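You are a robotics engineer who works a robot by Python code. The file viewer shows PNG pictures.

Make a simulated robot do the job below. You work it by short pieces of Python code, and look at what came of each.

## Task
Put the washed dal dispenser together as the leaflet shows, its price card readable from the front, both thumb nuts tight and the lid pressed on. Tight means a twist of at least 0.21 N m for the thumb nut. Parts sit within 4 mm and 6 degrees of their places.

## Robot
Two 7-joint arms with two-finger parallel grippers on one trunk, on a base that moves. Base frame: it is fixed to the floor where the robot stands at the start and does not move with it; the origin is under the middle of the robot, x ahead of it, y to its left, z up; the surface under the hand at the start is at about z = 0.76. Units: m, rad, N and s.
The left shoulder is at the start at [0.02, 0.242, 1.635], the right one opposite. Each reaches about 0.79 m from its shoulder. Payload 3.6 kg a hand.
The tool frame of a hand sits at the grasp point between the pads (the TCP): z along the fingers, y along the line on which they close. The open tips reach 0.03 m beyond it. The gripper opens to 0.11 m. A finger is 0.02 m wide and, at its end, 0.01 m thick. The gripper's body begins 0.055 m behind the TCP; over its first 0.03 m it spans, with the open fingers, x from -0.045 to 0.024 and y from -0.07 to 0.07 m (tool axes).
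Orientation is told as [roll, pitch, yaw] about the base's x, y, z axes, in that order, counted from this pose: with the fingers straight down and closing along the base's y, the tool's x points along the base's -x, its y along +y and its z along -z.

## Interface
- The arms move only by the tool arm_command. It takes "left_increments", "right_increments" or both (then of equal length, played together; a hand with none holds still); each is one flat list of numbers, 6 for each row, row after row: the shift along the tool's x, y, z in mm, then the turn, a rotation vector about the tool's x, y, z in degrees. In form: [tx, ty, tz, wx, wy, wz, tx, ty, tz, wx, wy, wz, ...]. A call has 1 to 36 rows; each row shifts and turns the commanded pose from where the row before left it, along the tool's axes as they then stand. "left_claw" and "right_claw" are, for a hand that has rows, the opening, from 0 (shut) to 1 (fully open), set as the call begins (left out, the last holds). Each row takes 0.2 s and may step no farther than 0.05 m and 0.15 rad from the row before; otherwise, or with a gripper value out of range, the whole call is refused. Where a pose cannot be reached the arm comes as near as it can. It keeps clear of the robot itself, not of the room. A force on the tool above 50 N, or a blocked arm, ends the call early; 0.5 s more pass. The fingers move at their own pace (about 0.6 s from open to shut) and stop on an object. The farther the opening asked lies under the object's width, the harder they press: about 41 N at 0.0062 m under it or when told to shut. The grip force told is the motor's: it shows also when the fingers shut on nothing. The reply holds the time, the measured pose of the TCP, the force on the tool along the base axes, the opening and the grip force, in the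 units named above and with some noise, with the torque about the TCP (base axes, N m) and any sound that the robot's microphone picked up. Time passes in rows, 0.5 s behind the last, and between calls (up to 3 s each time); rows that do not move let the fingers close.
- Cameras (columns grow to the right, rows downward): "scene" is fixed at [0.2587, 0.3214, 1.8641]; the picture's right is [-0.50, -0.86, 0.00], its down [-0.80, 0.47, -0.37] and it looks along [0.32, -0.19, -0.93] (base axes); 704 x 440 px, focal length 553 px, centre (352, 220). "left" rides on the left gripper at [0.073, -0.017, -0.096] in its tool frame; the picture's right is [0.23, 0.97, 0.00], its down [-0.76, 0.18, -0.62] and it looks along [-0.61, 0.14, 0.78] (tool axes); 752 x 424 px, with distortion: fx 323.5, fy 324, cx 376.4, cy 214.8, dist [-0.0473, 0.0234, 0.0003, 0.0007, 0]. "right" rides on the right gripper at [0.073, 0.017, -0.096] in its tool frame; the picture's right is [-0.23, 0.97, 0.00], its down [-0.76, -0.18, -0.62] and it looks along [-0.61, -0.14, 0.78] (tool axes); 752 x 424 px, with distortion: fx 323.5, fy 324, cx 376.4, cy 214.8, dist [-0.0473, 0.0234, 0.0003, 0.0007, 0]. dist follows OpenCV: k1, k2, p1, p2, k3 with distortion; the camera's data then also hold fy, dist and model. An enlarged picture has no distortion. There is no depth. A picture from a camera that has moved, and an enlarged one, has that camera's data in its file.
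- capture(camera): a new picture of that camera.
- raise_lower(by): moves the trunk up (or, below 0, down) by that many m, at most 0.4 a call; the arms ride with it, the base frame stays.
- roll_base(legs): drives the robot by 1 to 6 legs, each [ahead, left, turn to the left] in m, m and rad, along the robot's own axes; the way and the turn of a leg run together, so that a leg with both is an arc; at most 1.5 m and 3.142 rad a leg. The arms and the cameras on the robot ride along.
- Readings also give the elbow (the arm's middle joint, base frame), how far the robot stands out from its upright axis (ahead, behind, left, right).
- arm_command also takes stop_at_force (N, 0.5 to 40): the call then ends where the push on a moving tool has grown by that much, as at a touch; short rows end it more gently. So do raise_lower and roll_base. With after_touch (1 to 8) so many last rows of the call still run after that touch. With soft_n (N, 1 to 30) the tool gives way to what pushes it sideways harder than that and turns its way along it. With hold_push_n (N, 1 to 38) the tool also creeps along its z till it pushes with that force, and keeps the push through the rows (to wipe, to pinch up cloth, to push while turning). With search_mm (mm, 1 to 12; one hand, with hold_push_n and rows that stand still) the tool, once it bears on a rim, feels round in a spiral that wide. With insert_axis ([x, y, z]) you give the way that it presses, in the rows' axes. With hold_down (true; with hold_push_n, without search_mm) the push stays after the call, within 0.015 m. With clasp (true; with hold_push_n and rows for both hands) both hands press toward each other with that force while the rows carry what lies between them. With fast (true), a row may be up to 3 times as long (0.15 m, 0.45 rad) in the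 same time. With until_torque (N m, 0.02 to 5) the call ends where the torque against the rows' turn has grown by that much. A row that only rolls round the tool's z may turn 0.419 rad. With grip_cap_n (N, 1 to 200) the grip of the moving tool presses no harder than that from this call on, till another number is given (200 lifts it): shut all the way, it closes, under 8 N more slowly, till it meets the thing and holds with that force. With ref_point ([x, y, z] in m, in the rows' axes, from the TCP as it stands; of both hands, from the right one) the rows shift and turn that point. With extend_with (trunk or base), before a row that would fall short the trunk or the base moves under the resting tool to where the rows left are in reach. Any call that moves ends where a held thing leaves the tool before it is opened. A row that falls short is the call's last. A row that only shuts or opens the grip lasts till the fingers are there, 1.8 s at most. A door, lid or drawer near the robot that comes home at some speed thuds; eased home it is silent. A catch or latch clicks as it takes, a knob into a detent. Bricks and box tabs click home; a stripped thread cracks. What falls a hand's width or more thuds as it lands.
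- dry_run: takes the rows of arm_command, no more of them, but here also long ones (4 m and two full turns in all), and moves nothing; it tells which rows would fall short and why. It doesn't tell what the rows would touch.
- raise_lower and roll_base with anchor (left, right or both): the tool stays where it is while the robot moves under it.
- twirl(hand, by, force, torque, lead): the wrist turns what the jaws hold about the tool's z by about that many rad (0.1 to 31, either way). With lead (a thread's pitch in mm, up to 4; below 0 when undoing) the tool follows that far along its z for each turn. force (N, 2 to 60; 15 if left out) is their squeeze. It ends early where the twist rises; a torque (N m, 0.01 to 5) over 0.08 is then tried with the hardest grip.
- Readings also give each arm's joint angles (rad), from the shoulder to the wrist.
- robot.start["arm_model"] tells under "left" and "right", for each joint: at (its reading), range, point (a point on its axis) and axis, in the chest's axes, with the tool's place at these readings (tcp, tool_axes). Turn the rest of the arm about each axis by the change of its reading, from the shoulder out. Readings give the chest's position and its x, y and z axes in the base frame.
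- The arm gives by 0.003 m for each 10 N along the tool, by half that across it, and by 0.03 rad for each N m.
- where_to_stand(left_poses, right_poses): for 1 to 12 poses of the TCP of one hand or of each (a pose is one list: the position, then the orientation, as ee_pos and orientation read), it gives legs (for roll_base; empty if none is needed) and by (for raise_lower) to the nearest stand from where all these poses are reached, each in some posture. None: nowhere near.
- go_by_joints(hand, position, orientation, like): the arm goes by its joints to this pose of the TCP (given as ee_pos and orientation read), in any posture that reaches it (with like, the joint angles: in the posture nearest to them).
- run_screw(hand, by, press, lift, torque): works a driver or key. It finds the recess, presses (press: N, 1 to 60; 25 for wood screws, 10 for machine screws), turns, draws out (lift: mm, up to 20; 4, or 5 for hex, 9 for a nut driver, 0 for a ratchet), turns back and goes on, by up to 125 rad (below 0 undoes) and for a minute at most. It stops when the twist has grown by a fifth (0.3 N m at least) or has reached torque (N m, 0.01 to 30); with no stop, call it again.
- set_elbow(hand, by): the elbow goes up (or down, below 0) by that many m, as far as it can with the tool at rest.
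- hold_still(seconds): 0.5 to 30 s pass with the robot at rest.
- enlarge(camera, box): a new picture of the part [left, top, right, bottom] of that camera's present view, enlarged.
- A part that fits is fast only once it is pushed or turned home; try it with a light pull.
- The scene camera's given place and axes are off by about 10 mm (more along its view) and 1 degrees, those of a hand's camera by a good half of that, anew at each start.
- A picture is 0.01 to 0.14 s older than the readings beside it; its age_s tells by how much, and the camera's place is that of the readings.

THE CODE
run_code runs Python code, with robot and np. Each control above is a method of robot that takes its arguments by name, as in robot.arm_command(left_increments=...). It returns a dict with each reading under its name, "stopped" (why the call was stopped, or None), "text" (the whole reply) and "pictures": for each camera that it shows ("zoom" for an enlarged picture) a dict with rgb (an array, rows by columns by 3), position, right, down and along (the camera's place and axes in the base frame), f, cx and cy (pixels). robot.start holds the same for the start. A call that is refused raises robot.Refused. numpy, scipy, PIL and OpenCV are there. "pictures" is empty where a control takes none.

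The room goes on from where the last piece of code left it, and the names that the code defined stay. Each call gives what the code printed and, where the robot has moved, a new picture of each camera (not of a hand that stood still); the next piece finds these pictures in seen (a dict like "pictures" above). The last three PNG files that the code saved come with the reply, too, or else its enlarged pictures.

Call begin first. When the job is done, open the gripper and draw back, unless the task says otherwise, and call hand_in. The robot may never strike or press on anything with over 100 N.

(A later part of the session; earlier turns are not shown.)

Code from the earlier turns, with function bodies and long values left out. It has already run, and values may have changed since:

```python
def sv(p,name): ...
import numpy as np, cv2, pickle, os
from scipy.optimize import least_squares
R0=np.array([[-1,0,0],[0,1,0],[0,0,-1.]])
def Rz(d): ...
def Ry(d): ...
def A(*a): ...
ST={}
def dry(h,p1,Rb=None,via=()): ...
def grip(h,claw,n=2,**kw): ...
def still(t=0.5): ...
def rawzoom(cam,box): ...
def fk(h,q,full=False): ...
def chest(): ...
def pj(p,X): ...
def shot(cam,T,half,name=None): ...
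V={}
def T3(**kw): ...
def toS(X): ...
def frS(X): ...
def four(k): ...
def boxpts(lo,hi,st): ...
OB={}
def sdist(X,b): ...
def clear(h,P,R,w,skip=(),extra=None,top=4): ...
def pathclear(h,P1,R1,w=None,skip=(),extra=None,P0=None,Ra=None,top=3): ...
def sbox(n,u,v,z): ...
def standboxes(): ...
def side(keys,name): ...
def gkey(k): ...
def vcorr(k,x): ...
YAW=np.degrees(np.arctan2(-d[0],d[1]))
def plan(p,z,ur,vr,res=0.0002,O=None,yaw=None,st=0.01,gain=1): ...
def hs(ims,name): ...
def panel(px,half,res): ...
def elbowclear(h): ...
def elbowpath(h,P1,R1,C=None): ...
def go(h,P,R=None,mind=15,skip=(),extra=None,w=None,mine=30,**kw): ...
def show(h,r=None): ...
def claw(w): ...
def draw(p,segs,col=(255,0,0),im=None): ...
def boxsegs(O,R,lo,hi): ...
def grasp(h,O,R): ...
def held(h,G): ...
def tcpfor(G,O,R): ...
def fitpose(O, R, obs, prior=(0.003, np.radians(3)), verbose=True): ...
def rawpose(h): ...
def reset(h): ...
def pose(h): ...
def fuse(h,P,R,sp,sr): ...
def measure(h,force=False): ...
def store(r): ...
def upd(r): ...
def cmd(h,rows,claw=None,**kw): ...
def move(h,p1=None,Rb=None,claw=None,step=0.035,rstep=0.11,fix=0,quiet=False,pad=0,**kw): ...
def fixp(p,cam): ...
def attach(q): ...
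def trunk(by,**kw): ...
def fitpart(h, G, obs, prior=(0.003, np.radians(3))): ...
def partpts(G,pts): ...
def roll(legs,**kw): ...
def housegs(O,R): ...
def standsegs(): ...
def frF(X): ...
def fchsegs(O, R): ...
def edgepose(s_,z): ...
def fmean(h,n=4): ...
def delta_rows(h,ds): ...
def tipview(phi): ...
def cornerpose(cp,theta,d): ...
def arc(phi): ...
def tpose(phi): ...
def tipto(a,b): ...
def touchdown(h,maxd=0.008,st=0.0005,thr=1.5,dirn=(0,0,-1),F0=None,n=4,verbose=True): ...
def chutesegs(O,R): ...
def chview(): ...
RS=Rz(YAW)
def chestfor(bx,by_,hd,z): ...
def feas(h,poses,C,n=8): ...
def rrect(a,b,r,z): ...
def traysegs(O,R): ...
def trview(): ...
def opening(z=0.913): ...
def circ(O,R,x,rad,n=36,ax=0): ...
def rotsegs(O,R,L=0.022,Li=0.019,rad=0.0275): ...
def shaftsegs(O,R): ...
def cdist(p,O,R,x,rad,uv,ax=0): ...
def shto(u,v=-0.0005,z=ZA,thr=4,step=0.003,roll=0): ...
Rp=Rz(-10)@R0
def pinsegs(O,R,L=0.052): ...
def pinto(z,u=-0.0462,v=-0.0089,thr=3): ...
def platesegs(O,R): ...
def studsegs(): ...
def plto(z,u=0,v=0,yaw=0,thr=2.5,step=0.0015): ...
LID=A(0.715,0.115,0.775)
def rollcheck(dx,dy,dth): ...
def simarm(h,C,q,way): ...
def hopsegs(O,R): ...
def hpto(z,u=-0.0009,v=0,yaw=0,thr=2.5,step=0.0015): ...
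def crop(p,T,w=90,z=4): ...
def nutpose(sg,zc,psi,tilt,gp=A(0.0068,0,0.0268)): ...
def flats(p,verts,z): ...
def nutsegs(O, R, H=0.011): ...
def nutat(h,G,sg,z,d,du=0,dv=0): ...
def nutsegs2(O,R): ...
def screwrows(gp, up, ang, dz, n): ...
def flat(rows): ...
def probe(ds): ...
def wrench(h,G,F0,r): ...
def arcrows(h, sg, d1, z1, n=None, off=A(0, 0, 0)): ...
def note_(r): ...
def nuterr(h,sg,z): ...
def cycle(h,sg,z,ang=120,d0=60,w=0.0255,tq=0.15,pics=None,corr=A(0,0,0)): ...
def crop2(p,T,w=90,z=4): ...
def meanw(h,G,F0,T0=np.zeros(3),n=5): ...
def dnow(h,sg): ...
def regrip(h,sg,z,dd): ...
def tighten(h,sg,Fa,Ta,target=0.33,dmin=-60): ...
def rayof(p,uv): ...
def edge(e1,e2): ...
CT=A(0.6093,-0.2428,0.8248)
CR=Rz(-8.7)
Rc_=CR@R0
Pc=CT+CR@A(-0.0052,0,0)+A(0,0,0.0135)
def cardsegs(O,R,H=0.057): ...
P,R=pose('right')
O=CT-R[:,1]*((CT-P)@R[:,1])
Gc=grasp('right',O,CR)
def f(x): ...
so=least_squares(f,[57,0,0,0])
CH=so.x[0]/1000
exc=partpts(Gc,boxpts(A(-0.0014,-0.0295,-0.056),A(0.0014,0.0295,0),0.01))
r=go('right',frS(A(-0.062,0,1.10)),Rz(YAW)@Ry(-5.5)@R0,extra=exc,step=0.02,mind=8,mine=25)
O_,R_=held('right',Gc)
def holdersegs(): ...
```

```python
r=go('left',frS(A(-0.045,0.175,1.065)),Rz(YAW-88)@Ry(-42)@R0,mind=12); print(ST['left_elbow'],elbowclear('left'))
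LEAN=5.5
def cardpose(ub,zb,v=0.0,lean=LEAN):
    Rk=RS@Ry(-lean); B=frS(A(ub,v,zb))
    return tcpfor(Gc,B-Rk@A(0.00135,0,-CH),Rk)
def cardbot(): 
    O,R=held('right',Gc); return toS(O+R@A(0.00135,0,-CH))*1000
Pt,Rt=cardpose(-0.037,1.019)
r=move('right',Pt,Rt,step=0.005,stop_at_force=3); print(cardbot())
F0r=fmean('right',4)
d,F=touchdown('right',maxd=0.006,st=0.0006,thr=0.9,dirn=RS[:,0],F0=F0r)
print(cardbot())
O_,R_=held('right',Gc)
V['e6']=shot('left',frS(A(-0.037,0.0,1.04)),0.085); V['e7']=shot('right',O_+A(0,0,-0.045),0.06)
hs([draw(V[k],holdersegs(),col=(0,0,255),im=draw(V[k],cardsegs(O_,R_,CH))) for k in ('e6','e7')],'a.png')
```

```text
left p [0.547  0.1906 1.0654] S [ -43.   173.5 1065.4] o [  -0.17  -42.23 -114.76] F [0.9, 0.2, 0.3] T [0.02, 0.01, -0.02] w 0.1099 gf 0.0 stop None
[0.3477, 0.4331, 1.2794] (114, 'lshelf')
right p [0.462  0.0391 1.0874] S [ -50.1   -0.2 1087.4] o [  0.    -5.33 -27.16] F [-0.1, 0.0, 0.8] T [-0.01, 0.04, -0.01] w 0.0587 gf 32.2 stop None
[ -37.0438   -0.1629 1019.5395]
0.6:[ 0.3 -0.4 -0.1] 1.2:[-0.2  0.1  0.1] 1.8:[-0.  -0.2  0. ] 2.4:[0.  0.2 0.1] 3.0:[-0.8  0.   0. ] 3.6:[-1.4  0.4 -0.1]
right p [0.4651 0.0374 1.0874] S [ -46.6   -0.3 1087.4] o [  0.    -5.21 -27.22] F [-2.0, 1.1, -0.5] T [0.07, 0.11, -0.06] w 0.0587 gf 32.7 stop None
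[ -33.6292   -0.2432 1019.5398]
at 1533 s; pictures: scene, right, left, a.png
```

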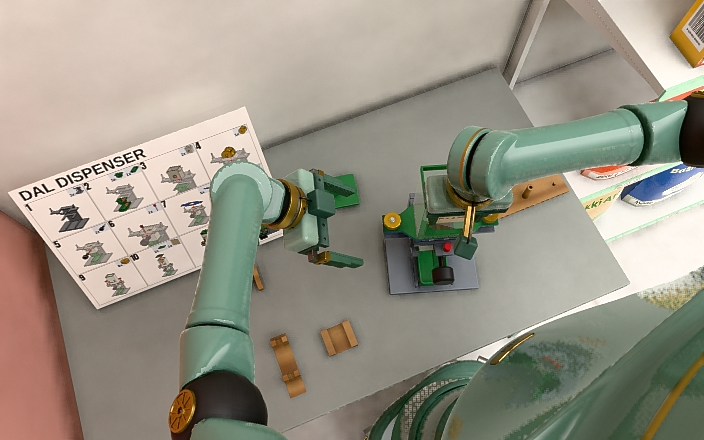

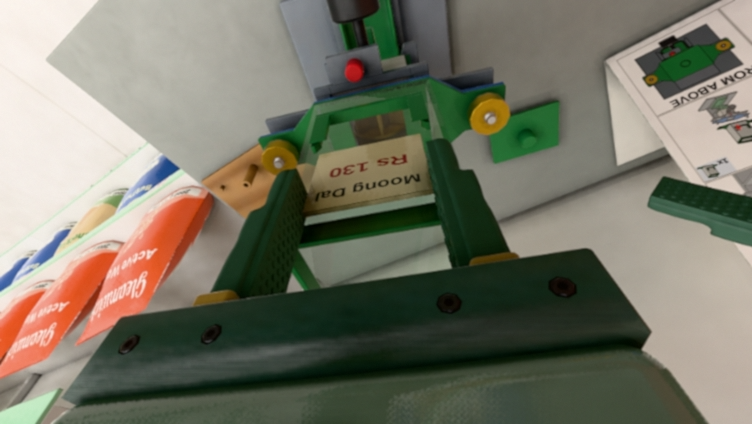

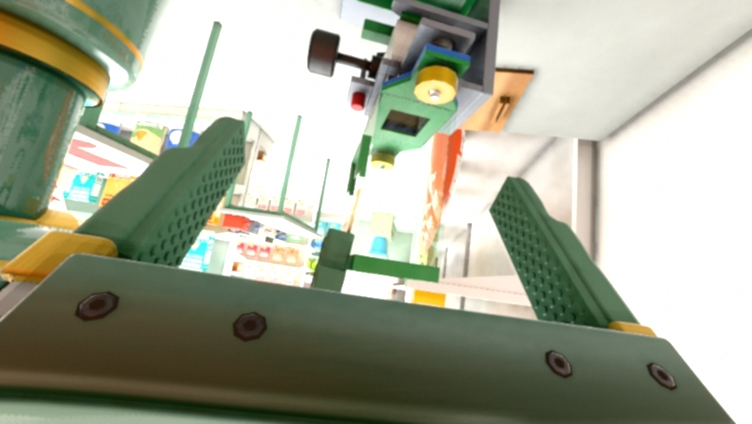

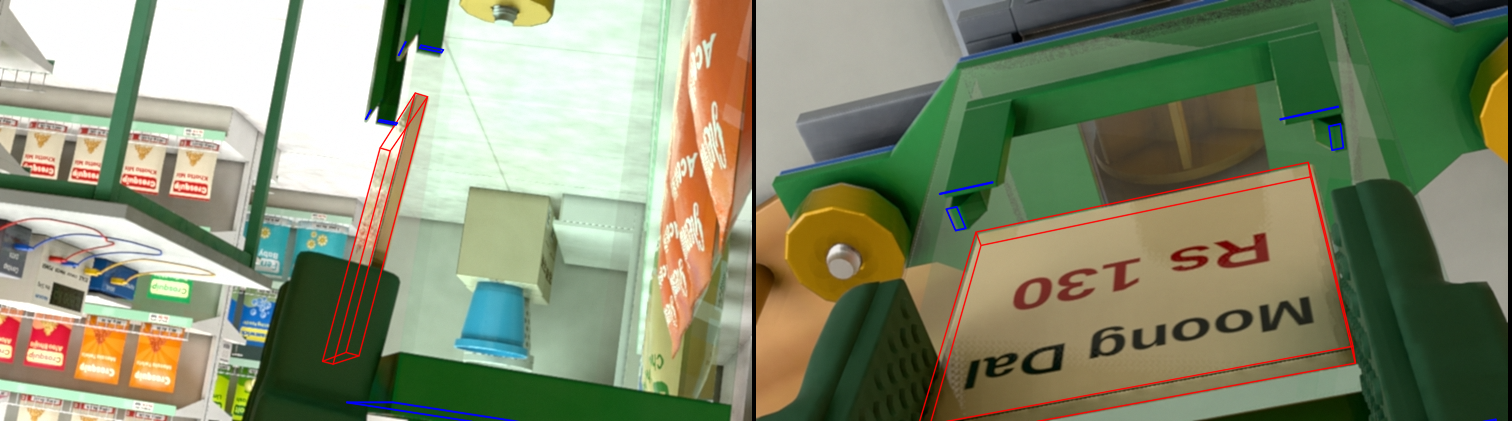

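```python
P,R=pose('right')
r=cmd('right',delta_rows('right',[RS@A(-0.0004,0.0002,0)])+[[0,0,0]+list(R.T@A(0,0,-0.6))]+[[0]*6]*3)
print((np.array(r['right_mean force'])-F0r)@RS)
d,F=touchdown('right',maxd=0.0115,st=0.0015,thr=1.0,F0=F0r,n=3); print(cardbot())
if F[2]<1 and np.linalg.norm(F)<2.5:
    d,F=touchdown('right',maxd=0.016,st=0.001,thr=1.0,F0=F0r,n=3); print(cardbot())
O_,R_=held('right',Gc)
V['e6']=shot('left',frS(A(-0.037,0.0,1.02)),0.085); V['e7']=shot('right',O_+A(0,0,-0.035),0.06)
hs([draw(V[k],cardsegs(O_,R_,CH)) for k in ('e6','e7')],'a.png')
```

```text
[-1.1363  0.0506  0.35  ]
1.5:[-0.8  0.1  0.4] 3.0:[-1.   0.1  0.2] 4.5:[-1.2  0.4  0.4] 6.0:[-1.4 -0.   0.9] 7.5:[-1.2  0.6  0.3] 9.0:[-0.7  0.2  0.3] 10.5:[-0.7  0.3  0.5] 12.0:[-0.5 -0.3  0.5]
right p [0.4647 0.0378 1.0751] S [ -47.1   -0.1 1075.1] o [  0.06  -5.56 -27.5 ] F [-1.0, 0.2, 1.1] T [0.01, 0.06, 0.05] w 0.0587 gf 32.1 stop None
[ -34.0148   -0.1278 1007.321 ]
1.0:[-0.3 -0.1  0.4] 2.0:[-0.9 -0.   0.4] 3.0:[-0.8  0.2  0.4] 4.0:[-0.2 -0.1  0.6] 5.0:[-1.1  0.   0.4] 6.0:[-0.9  0.2  0.9] 7.0:[-1.   0.5  0.4] 8.0:[-1.   0.2  0.4] 9.0:[-0.6  0.3  0.2] 10.0:[-0.8  0.2  0.7] 11.0:[-0.5 -0.1  0.2] 12.0:[-0.7  0.4  0.2] 13.0:[-1.   0.4  0.7] 14.0:[-0.9  0.1  0.6] 15.0:[-0.7  0.1  0.5] 16.0:[-0.9 -0.   0.7]
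right p [0.4645 0.0379 1.0596] S [ -47.4   -0.1 1059.6] o [  0.    -5.56 -27.5 ] F [-0.6, -0.1, -0.2] T [0.02, 0.09, 0.04] w 0.0587 gf 31.4 stop None
[-34.1551  -0.1556 991.7788]
at 1556 s; pictures: scene, right, a.png
```

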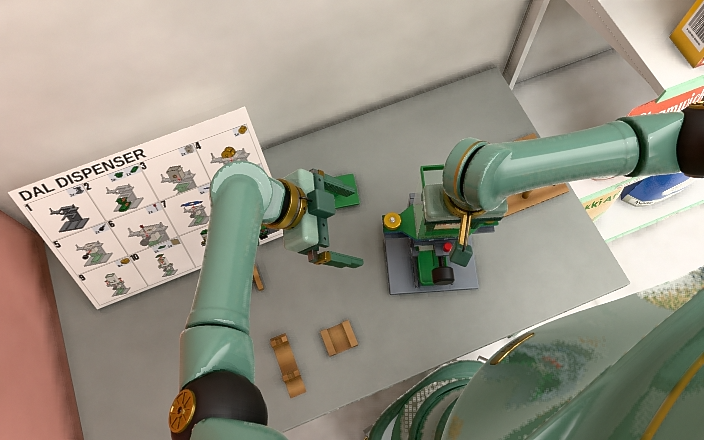

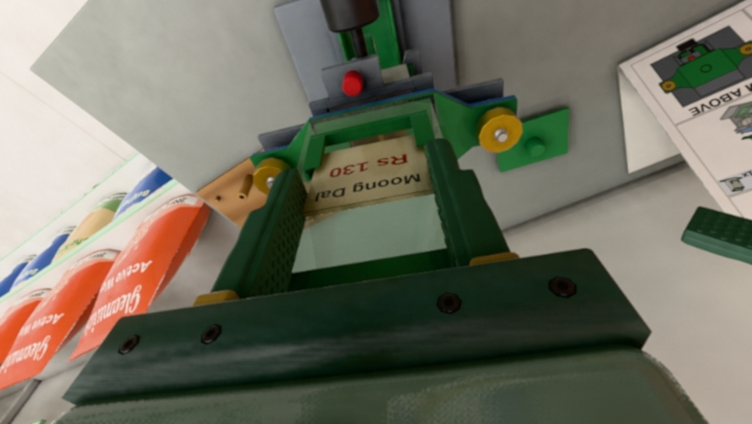

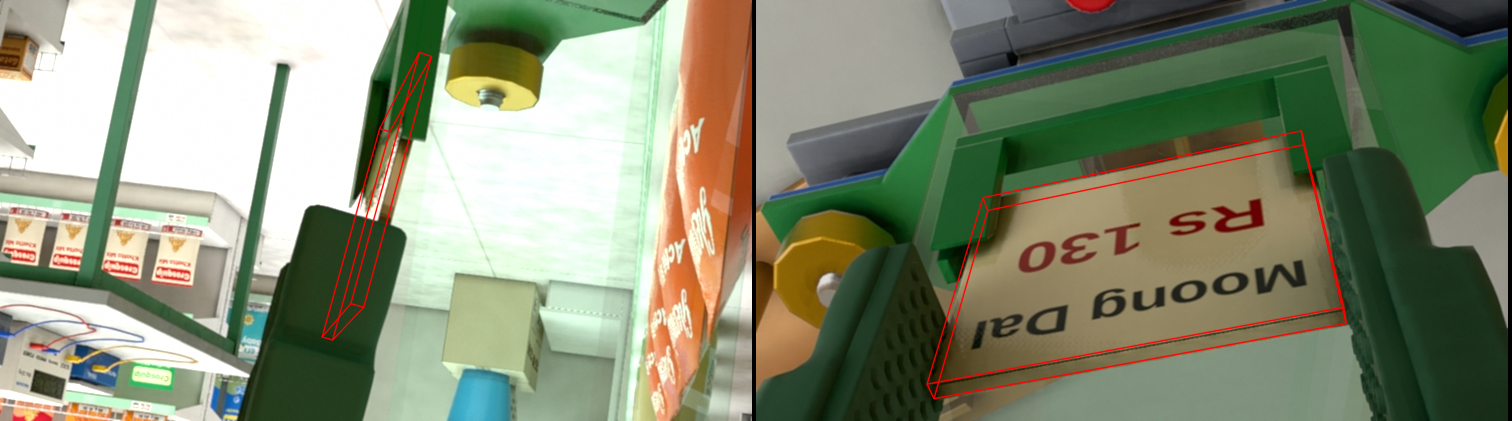

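```python
d,F=touchdown('right',maxd=0.007,st=0.001,thr=1.3,F0=F0r,n=3); print(cardbot())
r=grip('right',claw(0.072),4)
P,R=pose('right')
r=move('right',P-RS[:,0]*0.012+A(0,0,0.008),R,step=0.004)
r=move('right',P-RS[:,0]*0.045+A(0,0,0.02),R,step=0.015); still(0.5)
CO=frS(A(-0.035,0,0.9785+CH))
V['e6']=shot('left',frS(A(-0.037,0.0,1.01)),0.07); V['e7']=shot('right',frS(A(-0.037,0,1.005)),0.06)
hs([draw(V[k],cardsegs(CO,RS,CH)) for k in ('e6','e7')],'a.png')
```

```text
1.0:[-0.8  0.1  0.8] 2.0:[-0.9  0.1  0.3] 3.0:[-0.6 -0.1  0.7] 4.0:[-1.9  1.1  0.4] 5.0:[-1.7  0.1  1.1] 6.0:[-0.5 -0.1  1.2] 7.0:[-0.4 -0.5  2.8]
right p [0.4648 0.0379 1.0528] S [ -47.1    0.  1052.8] o [ -0.11  -5.5  -27.56] F [0.0, -0.2, 3.1] T [-0.01, 0.07, 0.23] w 0.0587 gf 32.0 stop None
[-33.979   -0.0875 985.0484]
right p [0.4648 0.038  1.0529] S [ -47.2    0.1 1052.9] o [ -0.11  -5.5  -27.56] F [-0.7, 0.4, 0.1] T [-0.02, 0.02, 0.05] w 0.0719 gf 0.0 stop None
   > right_mean force: [-0.03, 0.07, 0.56]
right p [0.4539 0.0432 1.0608] S [ -59.2   -0.2 1060.8] o [ -0.11  -5.5  -27.56] F [0.7, 0.3, 0.0] T [-0.01, -0.01, 0.02] w 0.0719 gf 0.1 stop None
right p [0.4247 0.0586 1.0726] S [ -92.3    0.3 1072.6] o [ -0.11  -5.5  -27.56] F [0.7, -1.0, -1.0] T [0.0, -0.01, 0.0] w 0.0719 gf 0.1 stop None
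at 1566 s; pictures: scene, right, a.png
```

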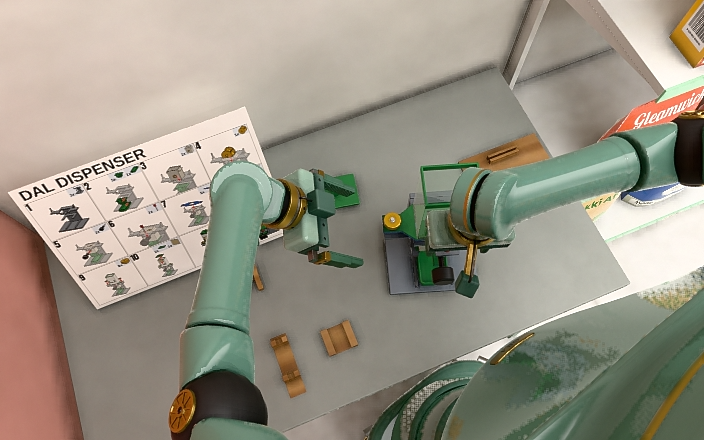

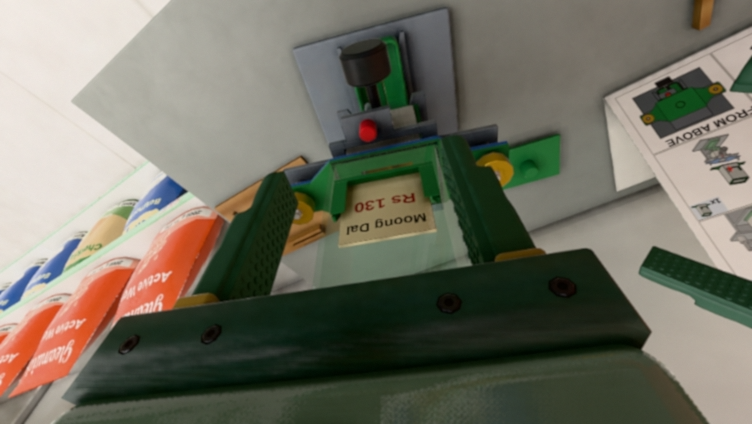

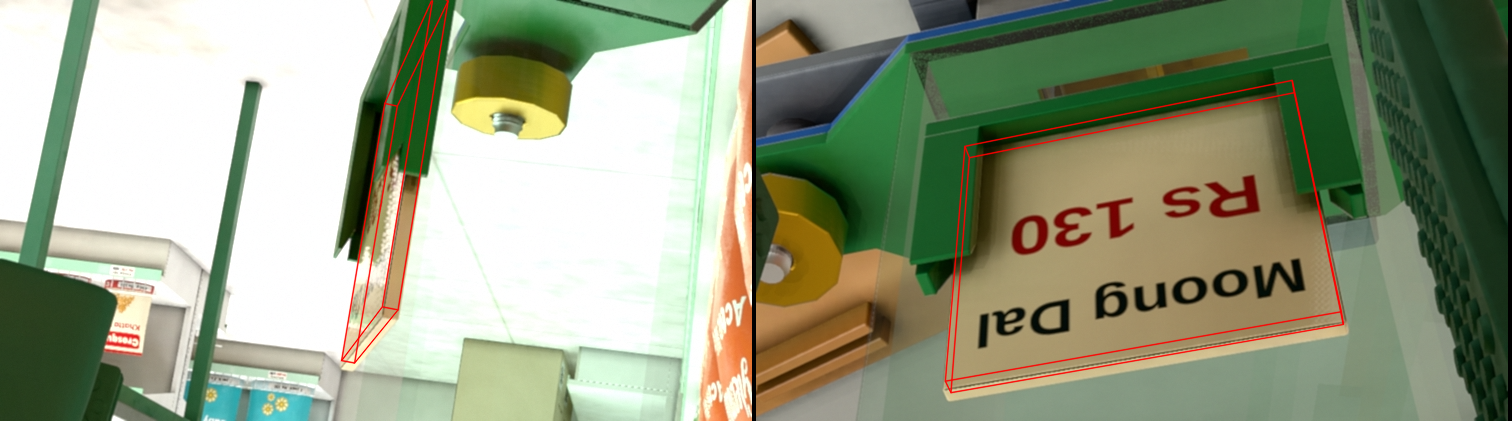

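```python
P1=frS(A(-0.09,-0.035,1.005)); R1=Rz(YAW+22)@Ry(-45)@R0
print(dry('right',P1,R1),pathclear('right',P1,R1))
r=go('right',P1,R1); still(0.5)
V['e8']=shot('right',frS(A(-0.037,0,1.005)),0.07)
hs([V['e8']['rgb'][::-1,::-1],draw(V['e8'],holdersegs(),col=(0,0,255),im=draw(V['e8'],cardsegs(CO,RS,CH)))[::-1,::-1]],'a.png')
```

```text
every row is in reach [(20.4, 'fing', 's_hopper', 1.0), (21.6, 'fing', 's_holder', 0.75), (43.1, 'body', 's_hopper', 0.5)]
right p [0.4099 0.0262 1.005 ] S [ -90.8  -35.3 1005. ] o [ -0.23 -44.81  -4.98] F [-0.2, 0.1, -0.7] T [0.02, 0.0, 0.01] w 0.0719 gf 0.2 stop None
at 1569 s; pictures: scene, right, a.png
```

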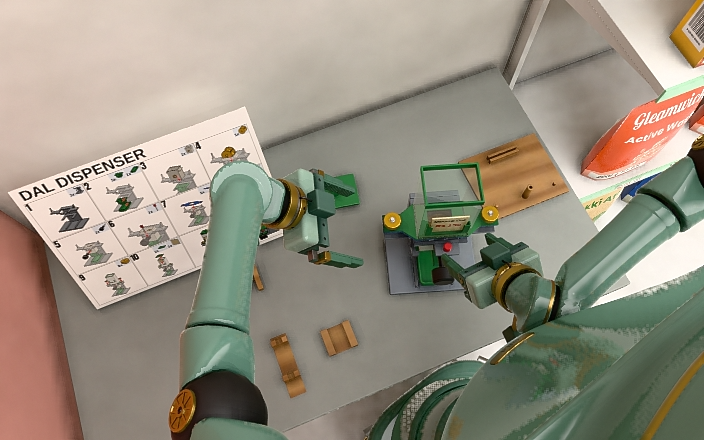

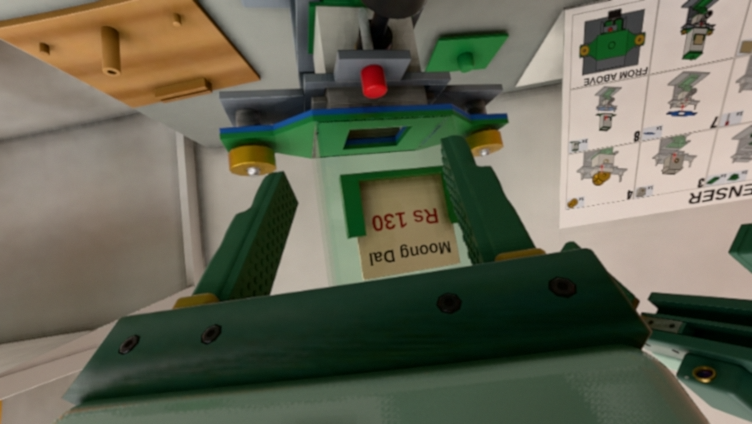

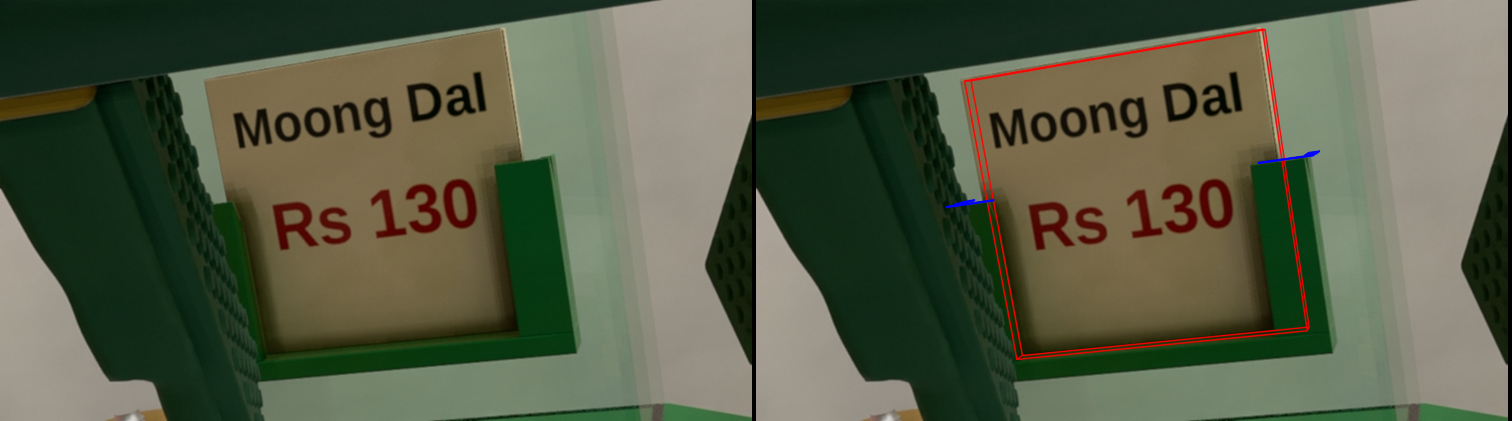

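```python
import inspect
for h in ['left','right']:
    P,R=pose(h); print(h,P.round(4)); print(R.round(3))
print(list(OB.keys()))
print(list(V.keys())[-20:])
```

```text
left [0.5466 0.1904 1.066 ]
[[ 0.315  0.907 -0.28 ]
 [ 0.674 -0.422 -0.606]
 [-0.668  0.002 -0.744]]
right [0.4101 0.0261 1.0051]
[[-0.706  0.088  0.702]
 [ 0.061  0.996 -0.063]
 [-0.705 -0.002 -0.709]]
['s_base', 's_wall', 's_deck', 's_tab', 's_ears', 's_stud-1', 's_fork-1', 's_rail-1', 's_stud1', 's_fork1', 's_rail1', 'shelf', 'backwall', 'sidewall', 'leaflet', 'leaflet2', 'lid', 'lshelf', 'reartable', 'tleg', 'table', 'floor', 'tleg2', 's_chute', 's_chandle', 's_tray', 's_housing', 'rcradle', 'scradle', 's_knob', 's_neck', 's_pin', 'pcradle', 's_plate', 's_plate2', 's_hopper', 's_holder', 's_flange', 'bslab', 'post', 'cslot', 'peg1', 'peg2', 's_nutR', 's_nutL']
['m5', 'm6', 'm7', 'm8', 'n11', 'n12', 'c1', 'c2', 'c2b', 'd2', 'n13', 'e1', 'e2', 'e3', 'e3s', 'e4', 'e5', 'e6', 'e7', 'e8']
at 1569 s; pictures: none, as the robot has not moved
```

```python
P,R=pose('right')
P1=P+RS@A(-0.05,0,0.02)
print(pathclear('right',P1,R))
r=go('right',P1,R,mind=5)
print(pose('right')[0])
Rp=Rz(20)@Ry(-10)@R0
print(pathclear('right',A(0.36,-0.20,1.06),Rp)); print(dry('right',A(0.36,-0.20,1.06),Rp))
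print(pathclear('right',A(0.40,-0.20,1.06),Rp)); print(dry('right',A(0.40,-0.20,1.06),Rp))
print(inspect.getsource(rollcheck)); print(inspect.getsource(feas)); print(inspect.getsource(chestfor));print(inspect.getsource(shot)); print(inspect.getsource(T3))
```

```text
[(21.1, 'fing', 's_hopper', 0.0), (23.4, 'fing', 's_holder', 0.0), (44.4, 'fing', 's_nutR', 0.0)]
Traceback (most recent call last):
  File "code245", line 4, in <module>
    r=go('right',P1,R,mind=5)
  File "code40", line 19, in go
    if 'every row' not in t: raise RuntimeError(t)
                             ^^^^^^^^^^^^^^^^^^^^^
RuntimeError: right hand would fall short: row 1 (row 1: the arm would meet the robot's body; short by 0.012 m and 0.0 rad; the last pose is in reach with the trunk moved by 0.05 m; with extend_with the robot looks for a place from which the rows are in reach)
at 1569 s; pictures: scene
```

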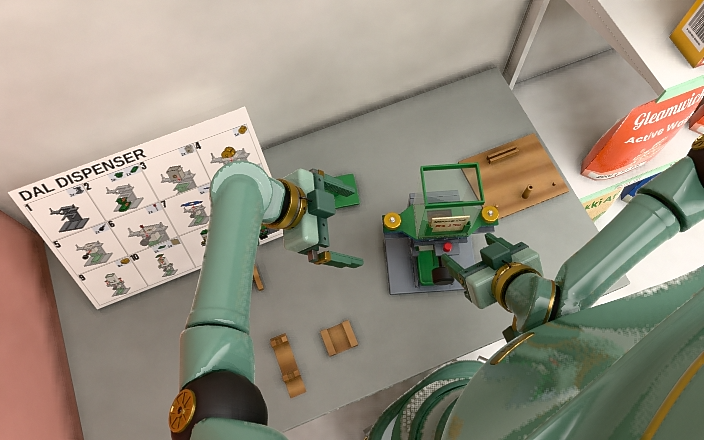

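```python
P,R=pose('right')
for d in [(-0.025,-0.02,0.0),(-0.02,-0.04,0.01),(-0.03,-0.06,0.0),(-0.02,-0.06,0.02),(-0.03,-0.10,0.03)]:
    P1=P+RS@A(*d)
    print(d,pathclear('right',P1,R)[:2], dry('right',P1,R)[:90])
```

```text
(-0.025, -0.02, 0.0) [(21.1, 'fing', 's_hopper', 0.0), (23.4, 'fing', 's_holder', 0.0)] every row is in reach
(-0.02, -0.04, 0.01) [(21.1, 'fing', 's_hopper', 0.0), (23.4, 'fing', 's_holder', 0.0)] every row is in reach
(-0.03, -0.06, 0.0) [(21.1, 'fing', 's_hopper', 0.0), (23.4, 'fing', 's_holder', 0.0)] every row is in reach
(-0.02, -0.06, 0.02) [(21.1, 'fing', 's_hopper', 0.0), (23.4, 'fing', 's_holder', 0.0)] every row is in reach
(-0.03, -0.1, 0.03) [(21.1, 'fing', 's_hopper', 0.0), (23.4, 'fing', 's_holder', 0.0)] every row is in reach
at 1569 s; pictures: scene
```

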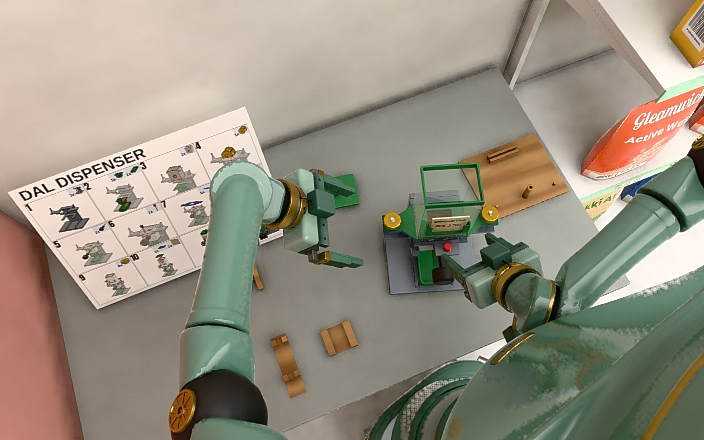

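```python
P,R=pose('right')
r=go('right',P+RS@A(-0.025,-0.02,0.0),R,mind=5)
r=go('right',P+RS@A(-0.035,-0.10,0.03),R,mind=15)
Rp=Rz(20)@Ry(-10)@R0
for Pp in [A(0.40,-0.20,1.06),A(0.38,-0.20,1.06)]:
    print(pathclear('right',Pp,Rp)); print(dry('right',Pp,Rp)); print(elbowpath('right',Pp,Rp))
```

```text
right p [0.3788 0.0193 1.0053] S [-115.4  -55.5 1005.3] o [ -0.11 -44.69  -4.98] F [-0.2, 0.7, 0.2] T [0.02, -0.02, 0.0] w 0.0719 gf 0.0 stop None
right p [ 0.3335 -0.0472  1.0349] S [-125.6 -135.3 1034.9] o [ -0.11 -44.69  -5.1 ] F [0.6, 0.4, 0.4] T [0.01, 0.0, -0.05] w 0.0719 gf 0.1 stop None
[]
every row is in reach
((80, 'shelf', 1.0), array([ 0.2681, -0.4148,  1.4268]))
[]
every row is in reach
((92, 'shelf', 1.0), array([ 0.258 , -0.4184,  1.4279]))
at 1570 s; pictures: scene, right
```

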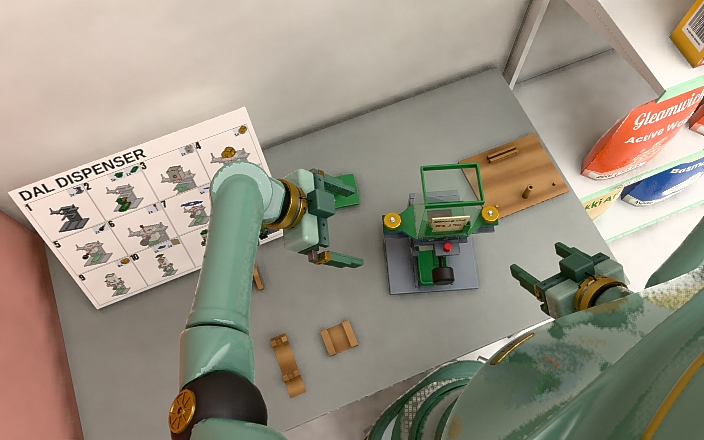

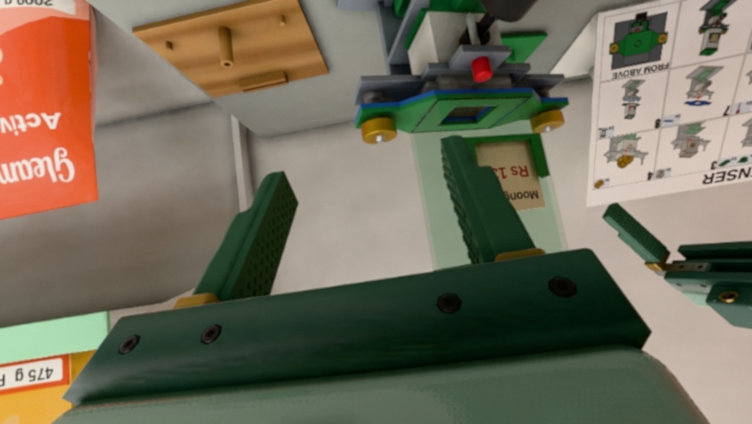

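```python
p=rawzoom('right',[590,0,730,100]); 
from PIL import Image
Image.fromarray(np.ascontiguousarray(p['rgb'][::-1,::-1])).save('lf1.png')
p=rawzoom('scene',[120,235,220,298]); Image.fromarray(p['rgb']).save('lf2.png')
import os; print(sorted([f for f in os.listdir('.') if f.endswith('.png')])[:200]); print(os.getcwd())
```

```text
['a.png', 'b.png', 'bo1.png', 'bo2.png', 'c.png', 'c1.png', 'c2.png', 'c3.png', 'd2.png', 'e1.png', 'e2.png', 'g.png', 'h1.png', 'hp1.png', 'hp2.png', 'l4.png', 'l5.png', 'l7.png', 'l8.png', 'leaf0.png', 'leaf1.png', 'leaf2.png', 'lf1.png', 'lf2.png', 'o1.png', 'o1z.png', 'o2.png', 'o2z.png', 'q0.png', 'q1.png', 'q2.png', 'q3.png', 'q4.png', 'r1.png', 'r1z.png', 'r2.png', 'r3.png', 'r4.png', 'ref.png', 's.png', 's3.png', 's4.png', 'sF.png', 'sL.png', 'sR.png', 'sT.png', 'z0.png']
/workdir/runs/start0
at 1570 s; pictures: lf1.png, lf2.png
```

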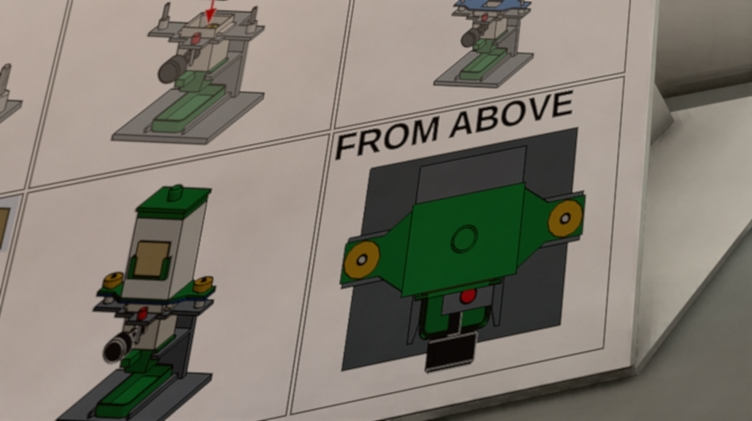

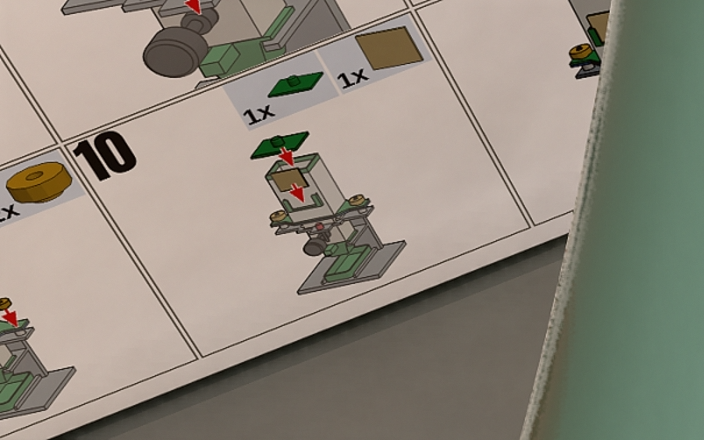

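```python
Rp=Rz(20)@Ry(-10)@R0
r=go('right',A(0.38,-0.17,1.06),Rp)
Pl=A(0.44,0.38,1.16); Rl=Rz(-40)@Ry(-10)@R0
print(pathclear('left',Pl,Rl)); print(dry('left',Pl,Rl)); print(elbowpath('left',Pl,Rl))
print(ST['robot x, y, heading'], chest()[0])
```

```text
right p [ 0.3807 -0.1697  1.0598] S [ -28.1 -223.1 1059.8] o [  0.   -10.14  19.88] F [0.8, -0.4, -0.4] T [0.03, 0.03, 0.02] w 0.0719 gf 0.0 stop None
[(98.6, 'fing', 's_nutL', 0.0), (102.0, 'fing', 's_hopper', 0.0)]
every row is in reach
((108, 'lshelf', 1.0), array([0.2378, 0.6287, 1.3747]))
[0.119, 0.1166, 0.086] [0.1207 0.1157 1.4789]
at 1572 s; pictures: scene, right
```

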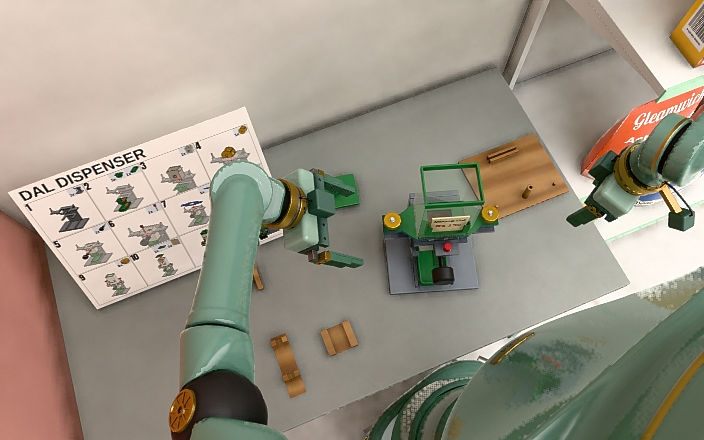

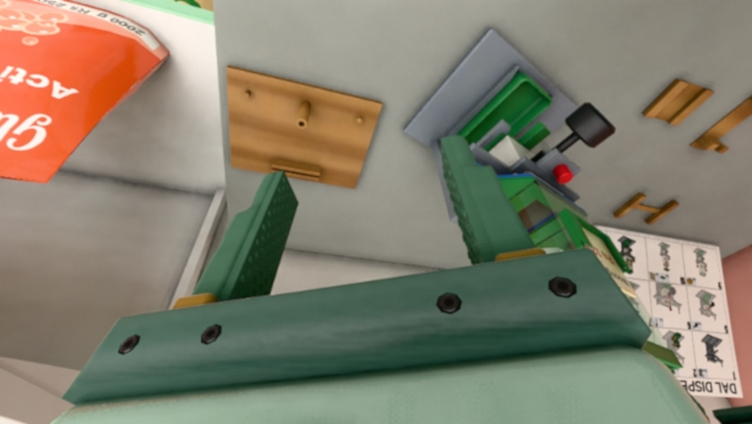

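```python
r=go('left',Pl,Rl)
print('leg1'); rollcheck(-0.012,-0.04,0)
print('turn'); rollcheck(-0.012,-0.04,-24.9)
print('all'); rollcheck(-0.012,-0.0656,-24.9)
print('turn15'); rollcheck(-0.012,-0.0656,-15)
# feasibility at several stands
def lidposes(tilts=(0,10,20),yaws=(-22,)):
    return [(A(0.715,0.115,0.80),Rz(y)@Ry(-t)@R0) for y in yaws for t in tilts]
for hd in (-20,-10):
  for z in (1.38,1.33,1.28,1.23):
    C=chestfor(0.107,0.051,hd,z)
    print(hd,z,feas('left',lidposes((0,10,20,30)),C), feas('left',[(frS(A(0,0,1.11)),Rz(YAW)@Ry(-t)@R0) for t in (0,10,20,30)],C))
```

```text
left p [0.4402 0.381  1.1619] S [-224.5  294.8 1161.9] o [  0.11  -9.85 -39.99] F [-0.3, -0.2, -0.4] T [0.01, -0.01, 0.01] w 0.1099 gf 0.1 stop None
leg1
left arm (107, 'lshelf', np.float64(0.0)) hand (999,) tcp [0.428 0.341 1.162] elbow [0.223 0.59  1.374]
right arm (88, 'shelf', np.float64(0.0)) hand (999,) tcp [ 0.369 -0.21   1.06 ] elbow [ 0.267 -0.447  1.415]
turn
left arm (107, 'lshelf', np.float64(0.0)) hand (92.7, 'fing', 's_hopper') tcp [0.51  0.181 1.162] elbow [0.428 0.493 1.374]
right arm (88, 'shelf', np.float64(0.0)) hand (999,) tcp [ 0.224 -0.293  1.06 ] elbow [ 0.032 -0.465  1.415]
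all
left arm (107, 'lshelf', np.float64(0.0)) hand (74.7, 'fing', 's_hopper') tcp [0.51  0.156 1.162] elbow [0.428 0.468 1.374]
right arm (88, 'shelf', np.float64(0.0)) hand (999,) tcp [ 0.224 -0.319  1.06 ] elbow [ 0.032 -0.491  1.415]
turn15
left arm (107, 'lshelf', np.float64(0.0)) hand (999,) tcp [0.486 0.223 1.162] elbow [0.352 0.517 1.374]
right arm (88, 'shelf', np.float64(0.0)) hand (999,) tcp [ 0.286 -0.293  1.06 ] elbow [ 0.126 -0.496  1.415]
-20 1.38 [None, None, None, np.float64(0.52)] [np.float64(0.58), np.float64(0.45), np.float64(0.34), np.float64(0.25)]
-20 1.33 [None, np.float64(0.61), np.float64(0.84), np.float64(0.89)] [np.float64(0.52), np.float64(0.39), np.float64(0.27), np.float64(0.17)]
-20 1.28 [np.float64(0.72), np.float64(0.9), np.float64(0.98), np.float64(1.02)] [np.float64(0.49), np.float64(0.36), np.float64(0.24), np.float64(0.13)]
-20 1.23 [np.float64(0.94), np.float64(1.03), np.float64(1.09), np.float64(0.99)] [np.float64(0.46), np.float64(0.34), np.float64(0.21), np.float64(0.1)]
-10 1.38 [None, None, None, None] [np.float64(0.72), np.float64(0.62), np.float64(0.5), np.float64(0.4)]
-10 1.33 [None, None, np.float64(0.32), np.float64(0.6)] [np.float64(0.7), np.float64(0.56), np.float64(0.43), np.float64(0.33)]
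-10 1.28 [None, np.float64(0.56), np.float64(0.69), np.float64(0.76)] [np.float64(0.6), np.float64(0.53), np.float64(0.4), np.float64(0.28)]
-10 1.23 [np.float64(0.59), np.float64(0.73), np.float64(0.81), np.float64(0.87)] [np.float64(0.49), np.float64(0.5), np.float64(0.37), np.float64(0.25)]
at 1575 s; pictures: scene, left
```

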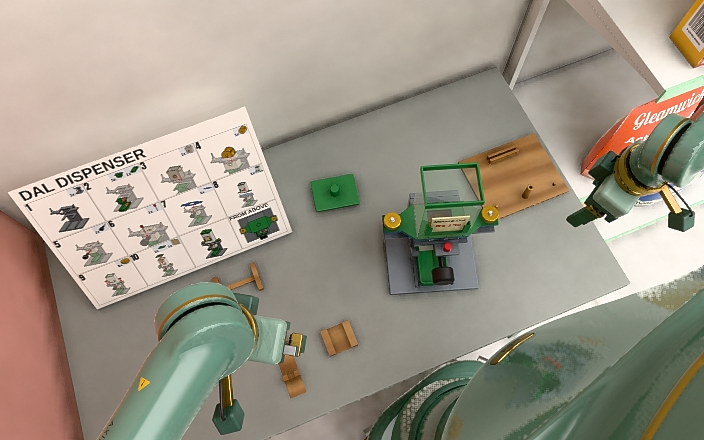

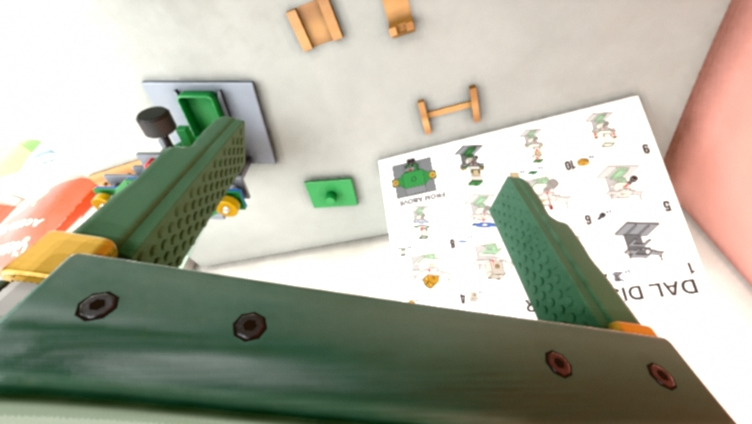

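```python
V['f0']=shot('left',LID,0.09,'a.png')
V['fs']=shot('scene',LID,0.09,'b.png')
r=go('left',A(0.43,0.42,1.17),Rl)
bx,by_,hd=ST['robot x, y, heading']
d=Rz(-np.degrees(hd))@A(-0.012,-0.04,0)
r=roll([[float(d[0]),float(d[1]),0.0]])
r=roll([[0,0,float(np.radians(-20)-ST['robot x, y, heading'][2])]])
```

```text
left p [0.4303 0.4207 1.1698] S [-251.4  325.6 1169.8] o [  0.17  -9.97 -40.16] F [0.8, 1.0, 0.4] T [-0.01, 0.0, -0.01] w 0.1099 gf 0.0 stop None
base [0.1067, 0.0749, 0.081] stands out [0.393, 0.317, 0.591, 0.606] chest [0.1091, 0.0724, 1.4778] L [0.417, 0.379, 1.1693] [0.1934, 0.6085, 1.3965] (102, 'lshelf') R [0.3672, -0.2113, 1.0579] [0.2664, -0.4487, 1.4151] (88, 'shelf') None
base [0.1075, 0.0774, -0.346] stands out [0.394, 0.31, 0.593, 0.604] chest [0.1094, 0.0758, 1.4788] L [0.5173, 0.2204, 1.1683] [0.4103, 0.5205, 1.3967] (223, 'lshelf') R [0.2226, -0.2935, 1.0588] [0.0326, -0.4616, 1.4121] (209, 'shelf') None
at 1579 s; pictures: scene, right, left, a.png, b.png
```

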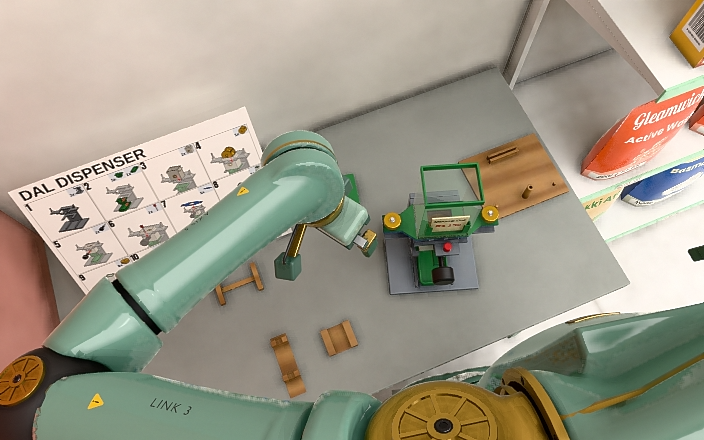

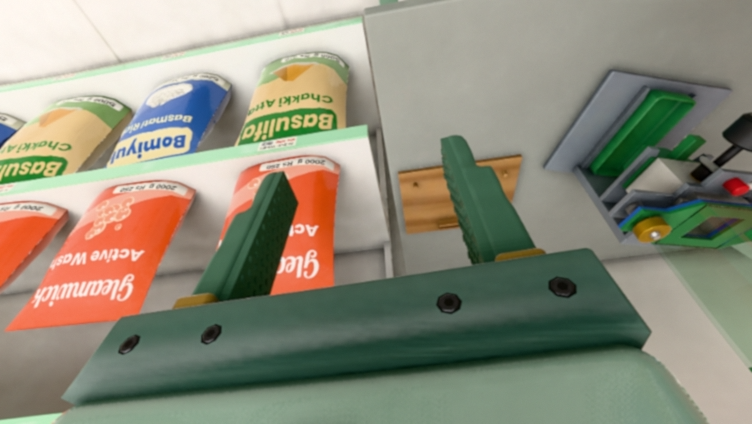

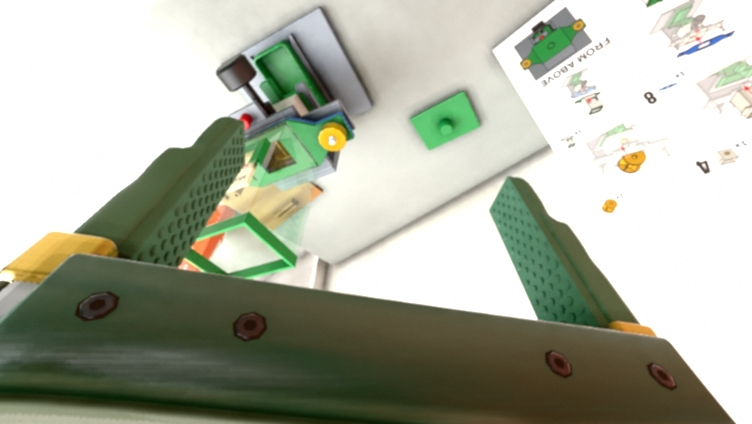

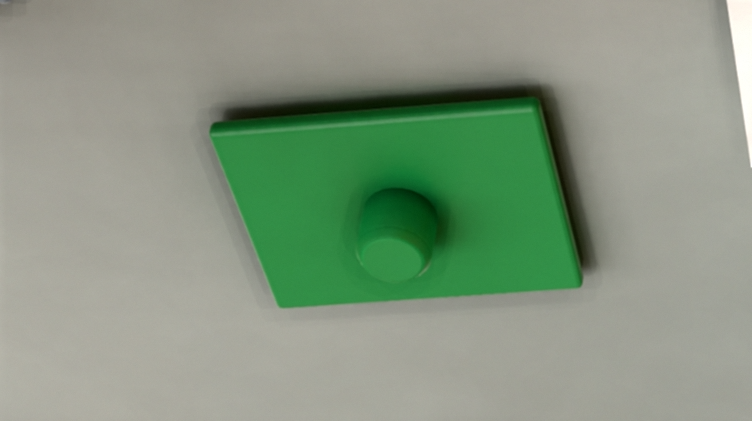

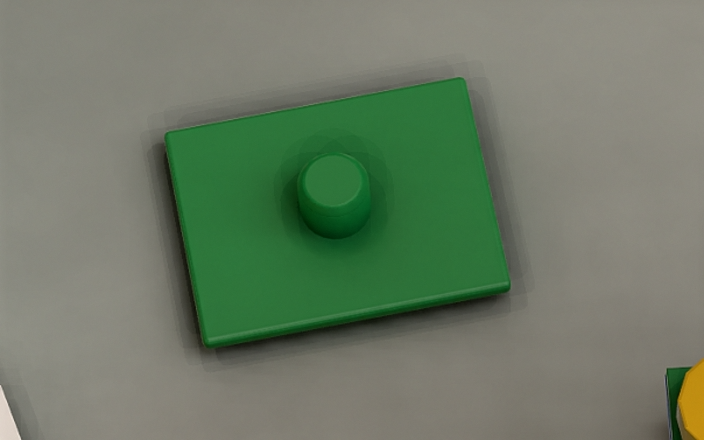

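```python
V['f1']=shot('left',LID,0.075,'a.png')
bx,by_,hd=ST['robot x, y, heading']
for y_ in (by_,0.051):
  for z in (1.33,1.30,1.27):
    C=chestfor(bx,y_,np.degrees(hd),z)
    print(y_,z,feas('left',lidposes((0,5,10,20)),C), feas('left',[(frS(A(0,0,1.11)),Rz(YAW)@Ry(-t)@R0) for t in (0,10)]+[(frS(A(0,0,1.16)),Rz(YAW)@Ry(-t)@R0) for t in (0,10)],C))
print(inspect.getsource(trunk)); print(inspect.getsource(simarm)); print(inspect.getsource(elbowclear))
for n in ['shelf','lshelf','backwall','leaflet','leaflet2','reartable','table']: print(n,OB[n])
```

```text
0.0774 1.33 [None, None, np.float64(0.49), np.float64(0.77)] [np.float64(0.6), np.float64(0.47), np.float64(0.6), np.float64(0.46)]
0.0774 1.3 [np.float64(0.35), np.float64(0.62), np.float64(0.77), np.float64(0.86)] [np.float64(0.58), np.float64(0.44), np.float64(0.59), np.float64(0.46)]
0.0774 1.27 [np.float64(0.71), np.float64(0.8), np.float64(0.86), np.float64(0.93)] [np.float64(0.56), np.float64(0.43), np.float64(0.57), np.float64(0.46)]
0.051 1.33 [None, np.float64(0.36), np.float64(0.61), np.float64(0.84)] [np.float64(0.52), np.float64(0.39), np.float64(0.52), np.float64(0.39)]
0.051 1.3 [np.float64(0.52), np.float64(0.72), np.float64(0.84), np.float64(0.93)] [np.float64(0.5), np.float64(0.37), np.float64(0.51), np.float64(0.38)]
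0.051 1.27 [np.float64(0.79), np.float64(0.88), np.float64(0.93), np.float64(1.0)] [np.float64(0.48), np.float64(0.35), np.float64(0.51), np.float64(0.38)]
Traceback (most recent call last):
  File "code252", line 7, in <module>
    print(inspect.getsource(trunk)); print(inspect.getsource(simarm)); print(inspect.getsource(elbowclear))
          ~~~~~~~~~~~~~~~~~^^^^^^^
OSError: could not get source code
at 1579 s; pictures: a.png
```

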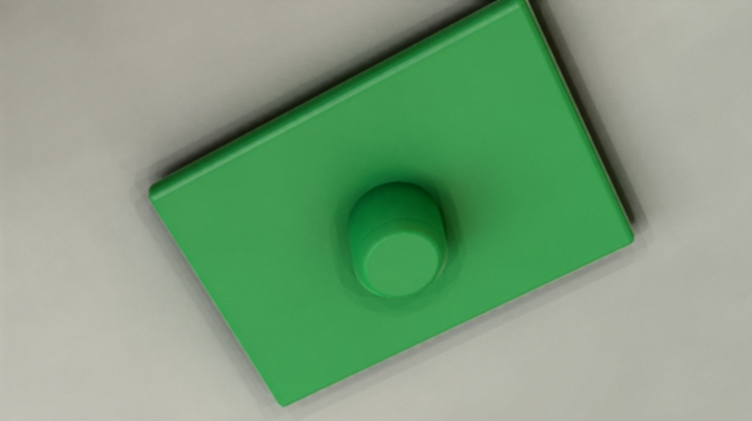

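```python
for n in ['shelf','lshelf','backwall','sidewall','leaflet','leaflet2','reartable','table']: print(n,OB[n])
for h in ('left','right'):
    P,R=pose(h); c,Rc=chest()
    pts=fk(h,np.array(ST[h+'_joint angles']),True)[2]@Rc.T+c
    X=np.vstack([np.linspace(pts[1],pts[3],6),np.linspace(pts[3],pts[5],10)])
    for dz in (0,0.07,0.14,0.21):
        Y=X-A(0,0,dz)
        print(h,dz,sorted((round(float(sdist(Y,OB[n_]).min()-0.048)*1000),n_) for n_ in OB)[:2], clear(h,P-A(0,0,dz),R,ST[h+'_grip_width'])[:2])
```

```text
shelf (array([ 0.43 , -0.375,  0.   ]), -8.3, array([ 0., -1.,  0.]), array([0.6, 0. , 1.8]))
lshelf (array([-0.006,  0.459,  0.   ]), -8.3, array([-1.5,  0. ,  0. ]), array([0. , 0.4, 1.9]))
backwall (array([ 0.83, -0.36,  0.  ]), -8.3, array([ 0., -1.,  0.]), array([0.3, 1.5, 2. ]))
sidewall (array([0.4, 0.8, 0. ]), -8.3, array([-1.,  0.,  0.]), array([1. , 0.3, 2. ]))
leaflet (array([0.69, 0.24, 0.  ]), -8.3, array([ 0.  , -0.01,  0.76]), array([0.2 , 0.42, 0.86]))
leaflet2 (array([0.69, 0.24, 0.  ]), -8.3, array([ 0.05, -0.01,  0.76]), array([0.2 , 0.42, 1.  ]))
reartable (array([-0.52, -0.27,  0.  ]), -8.3, array([-1.  , -0.65,  0.  ]), array([0. , 0. , 0.8]))
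table (array([ 0.236, -0.3  ,  0.   ]), -8.3, array([ 0.  , -0.01,  0.68]), array([0.6 , 1.05, 0.76]))
left 0 [(223, 'lshelf'), (224, 'sidewall')] []
left 0.07 [(223, 'lshelf'), (223, 's_hopper')] []
left 0.14 [(176, 's_hopper'), (223, 'lshelf')] [(103.4, 'fing', 's_nutL')]
left 0.21 [(143, 's_hopper'), (181, 's_holder')] [(92.3, 'fing', 's_ears'), (93.1, 'fing', 's_flange')]
right 0 [(209, 'shelf'), (373, 's_hopper')] []
right 0.07 [(209, 'shelf'), (351, 's_hopper')] []
right 0.14 [(209, 'shelf'), (302, 'table')] []
right 0.21 [(209, 'shelf'), (233, 'table')] [(60.3, 'fing', 'table')]
at 1579 s; pictures: none, as the robot has not moved
```

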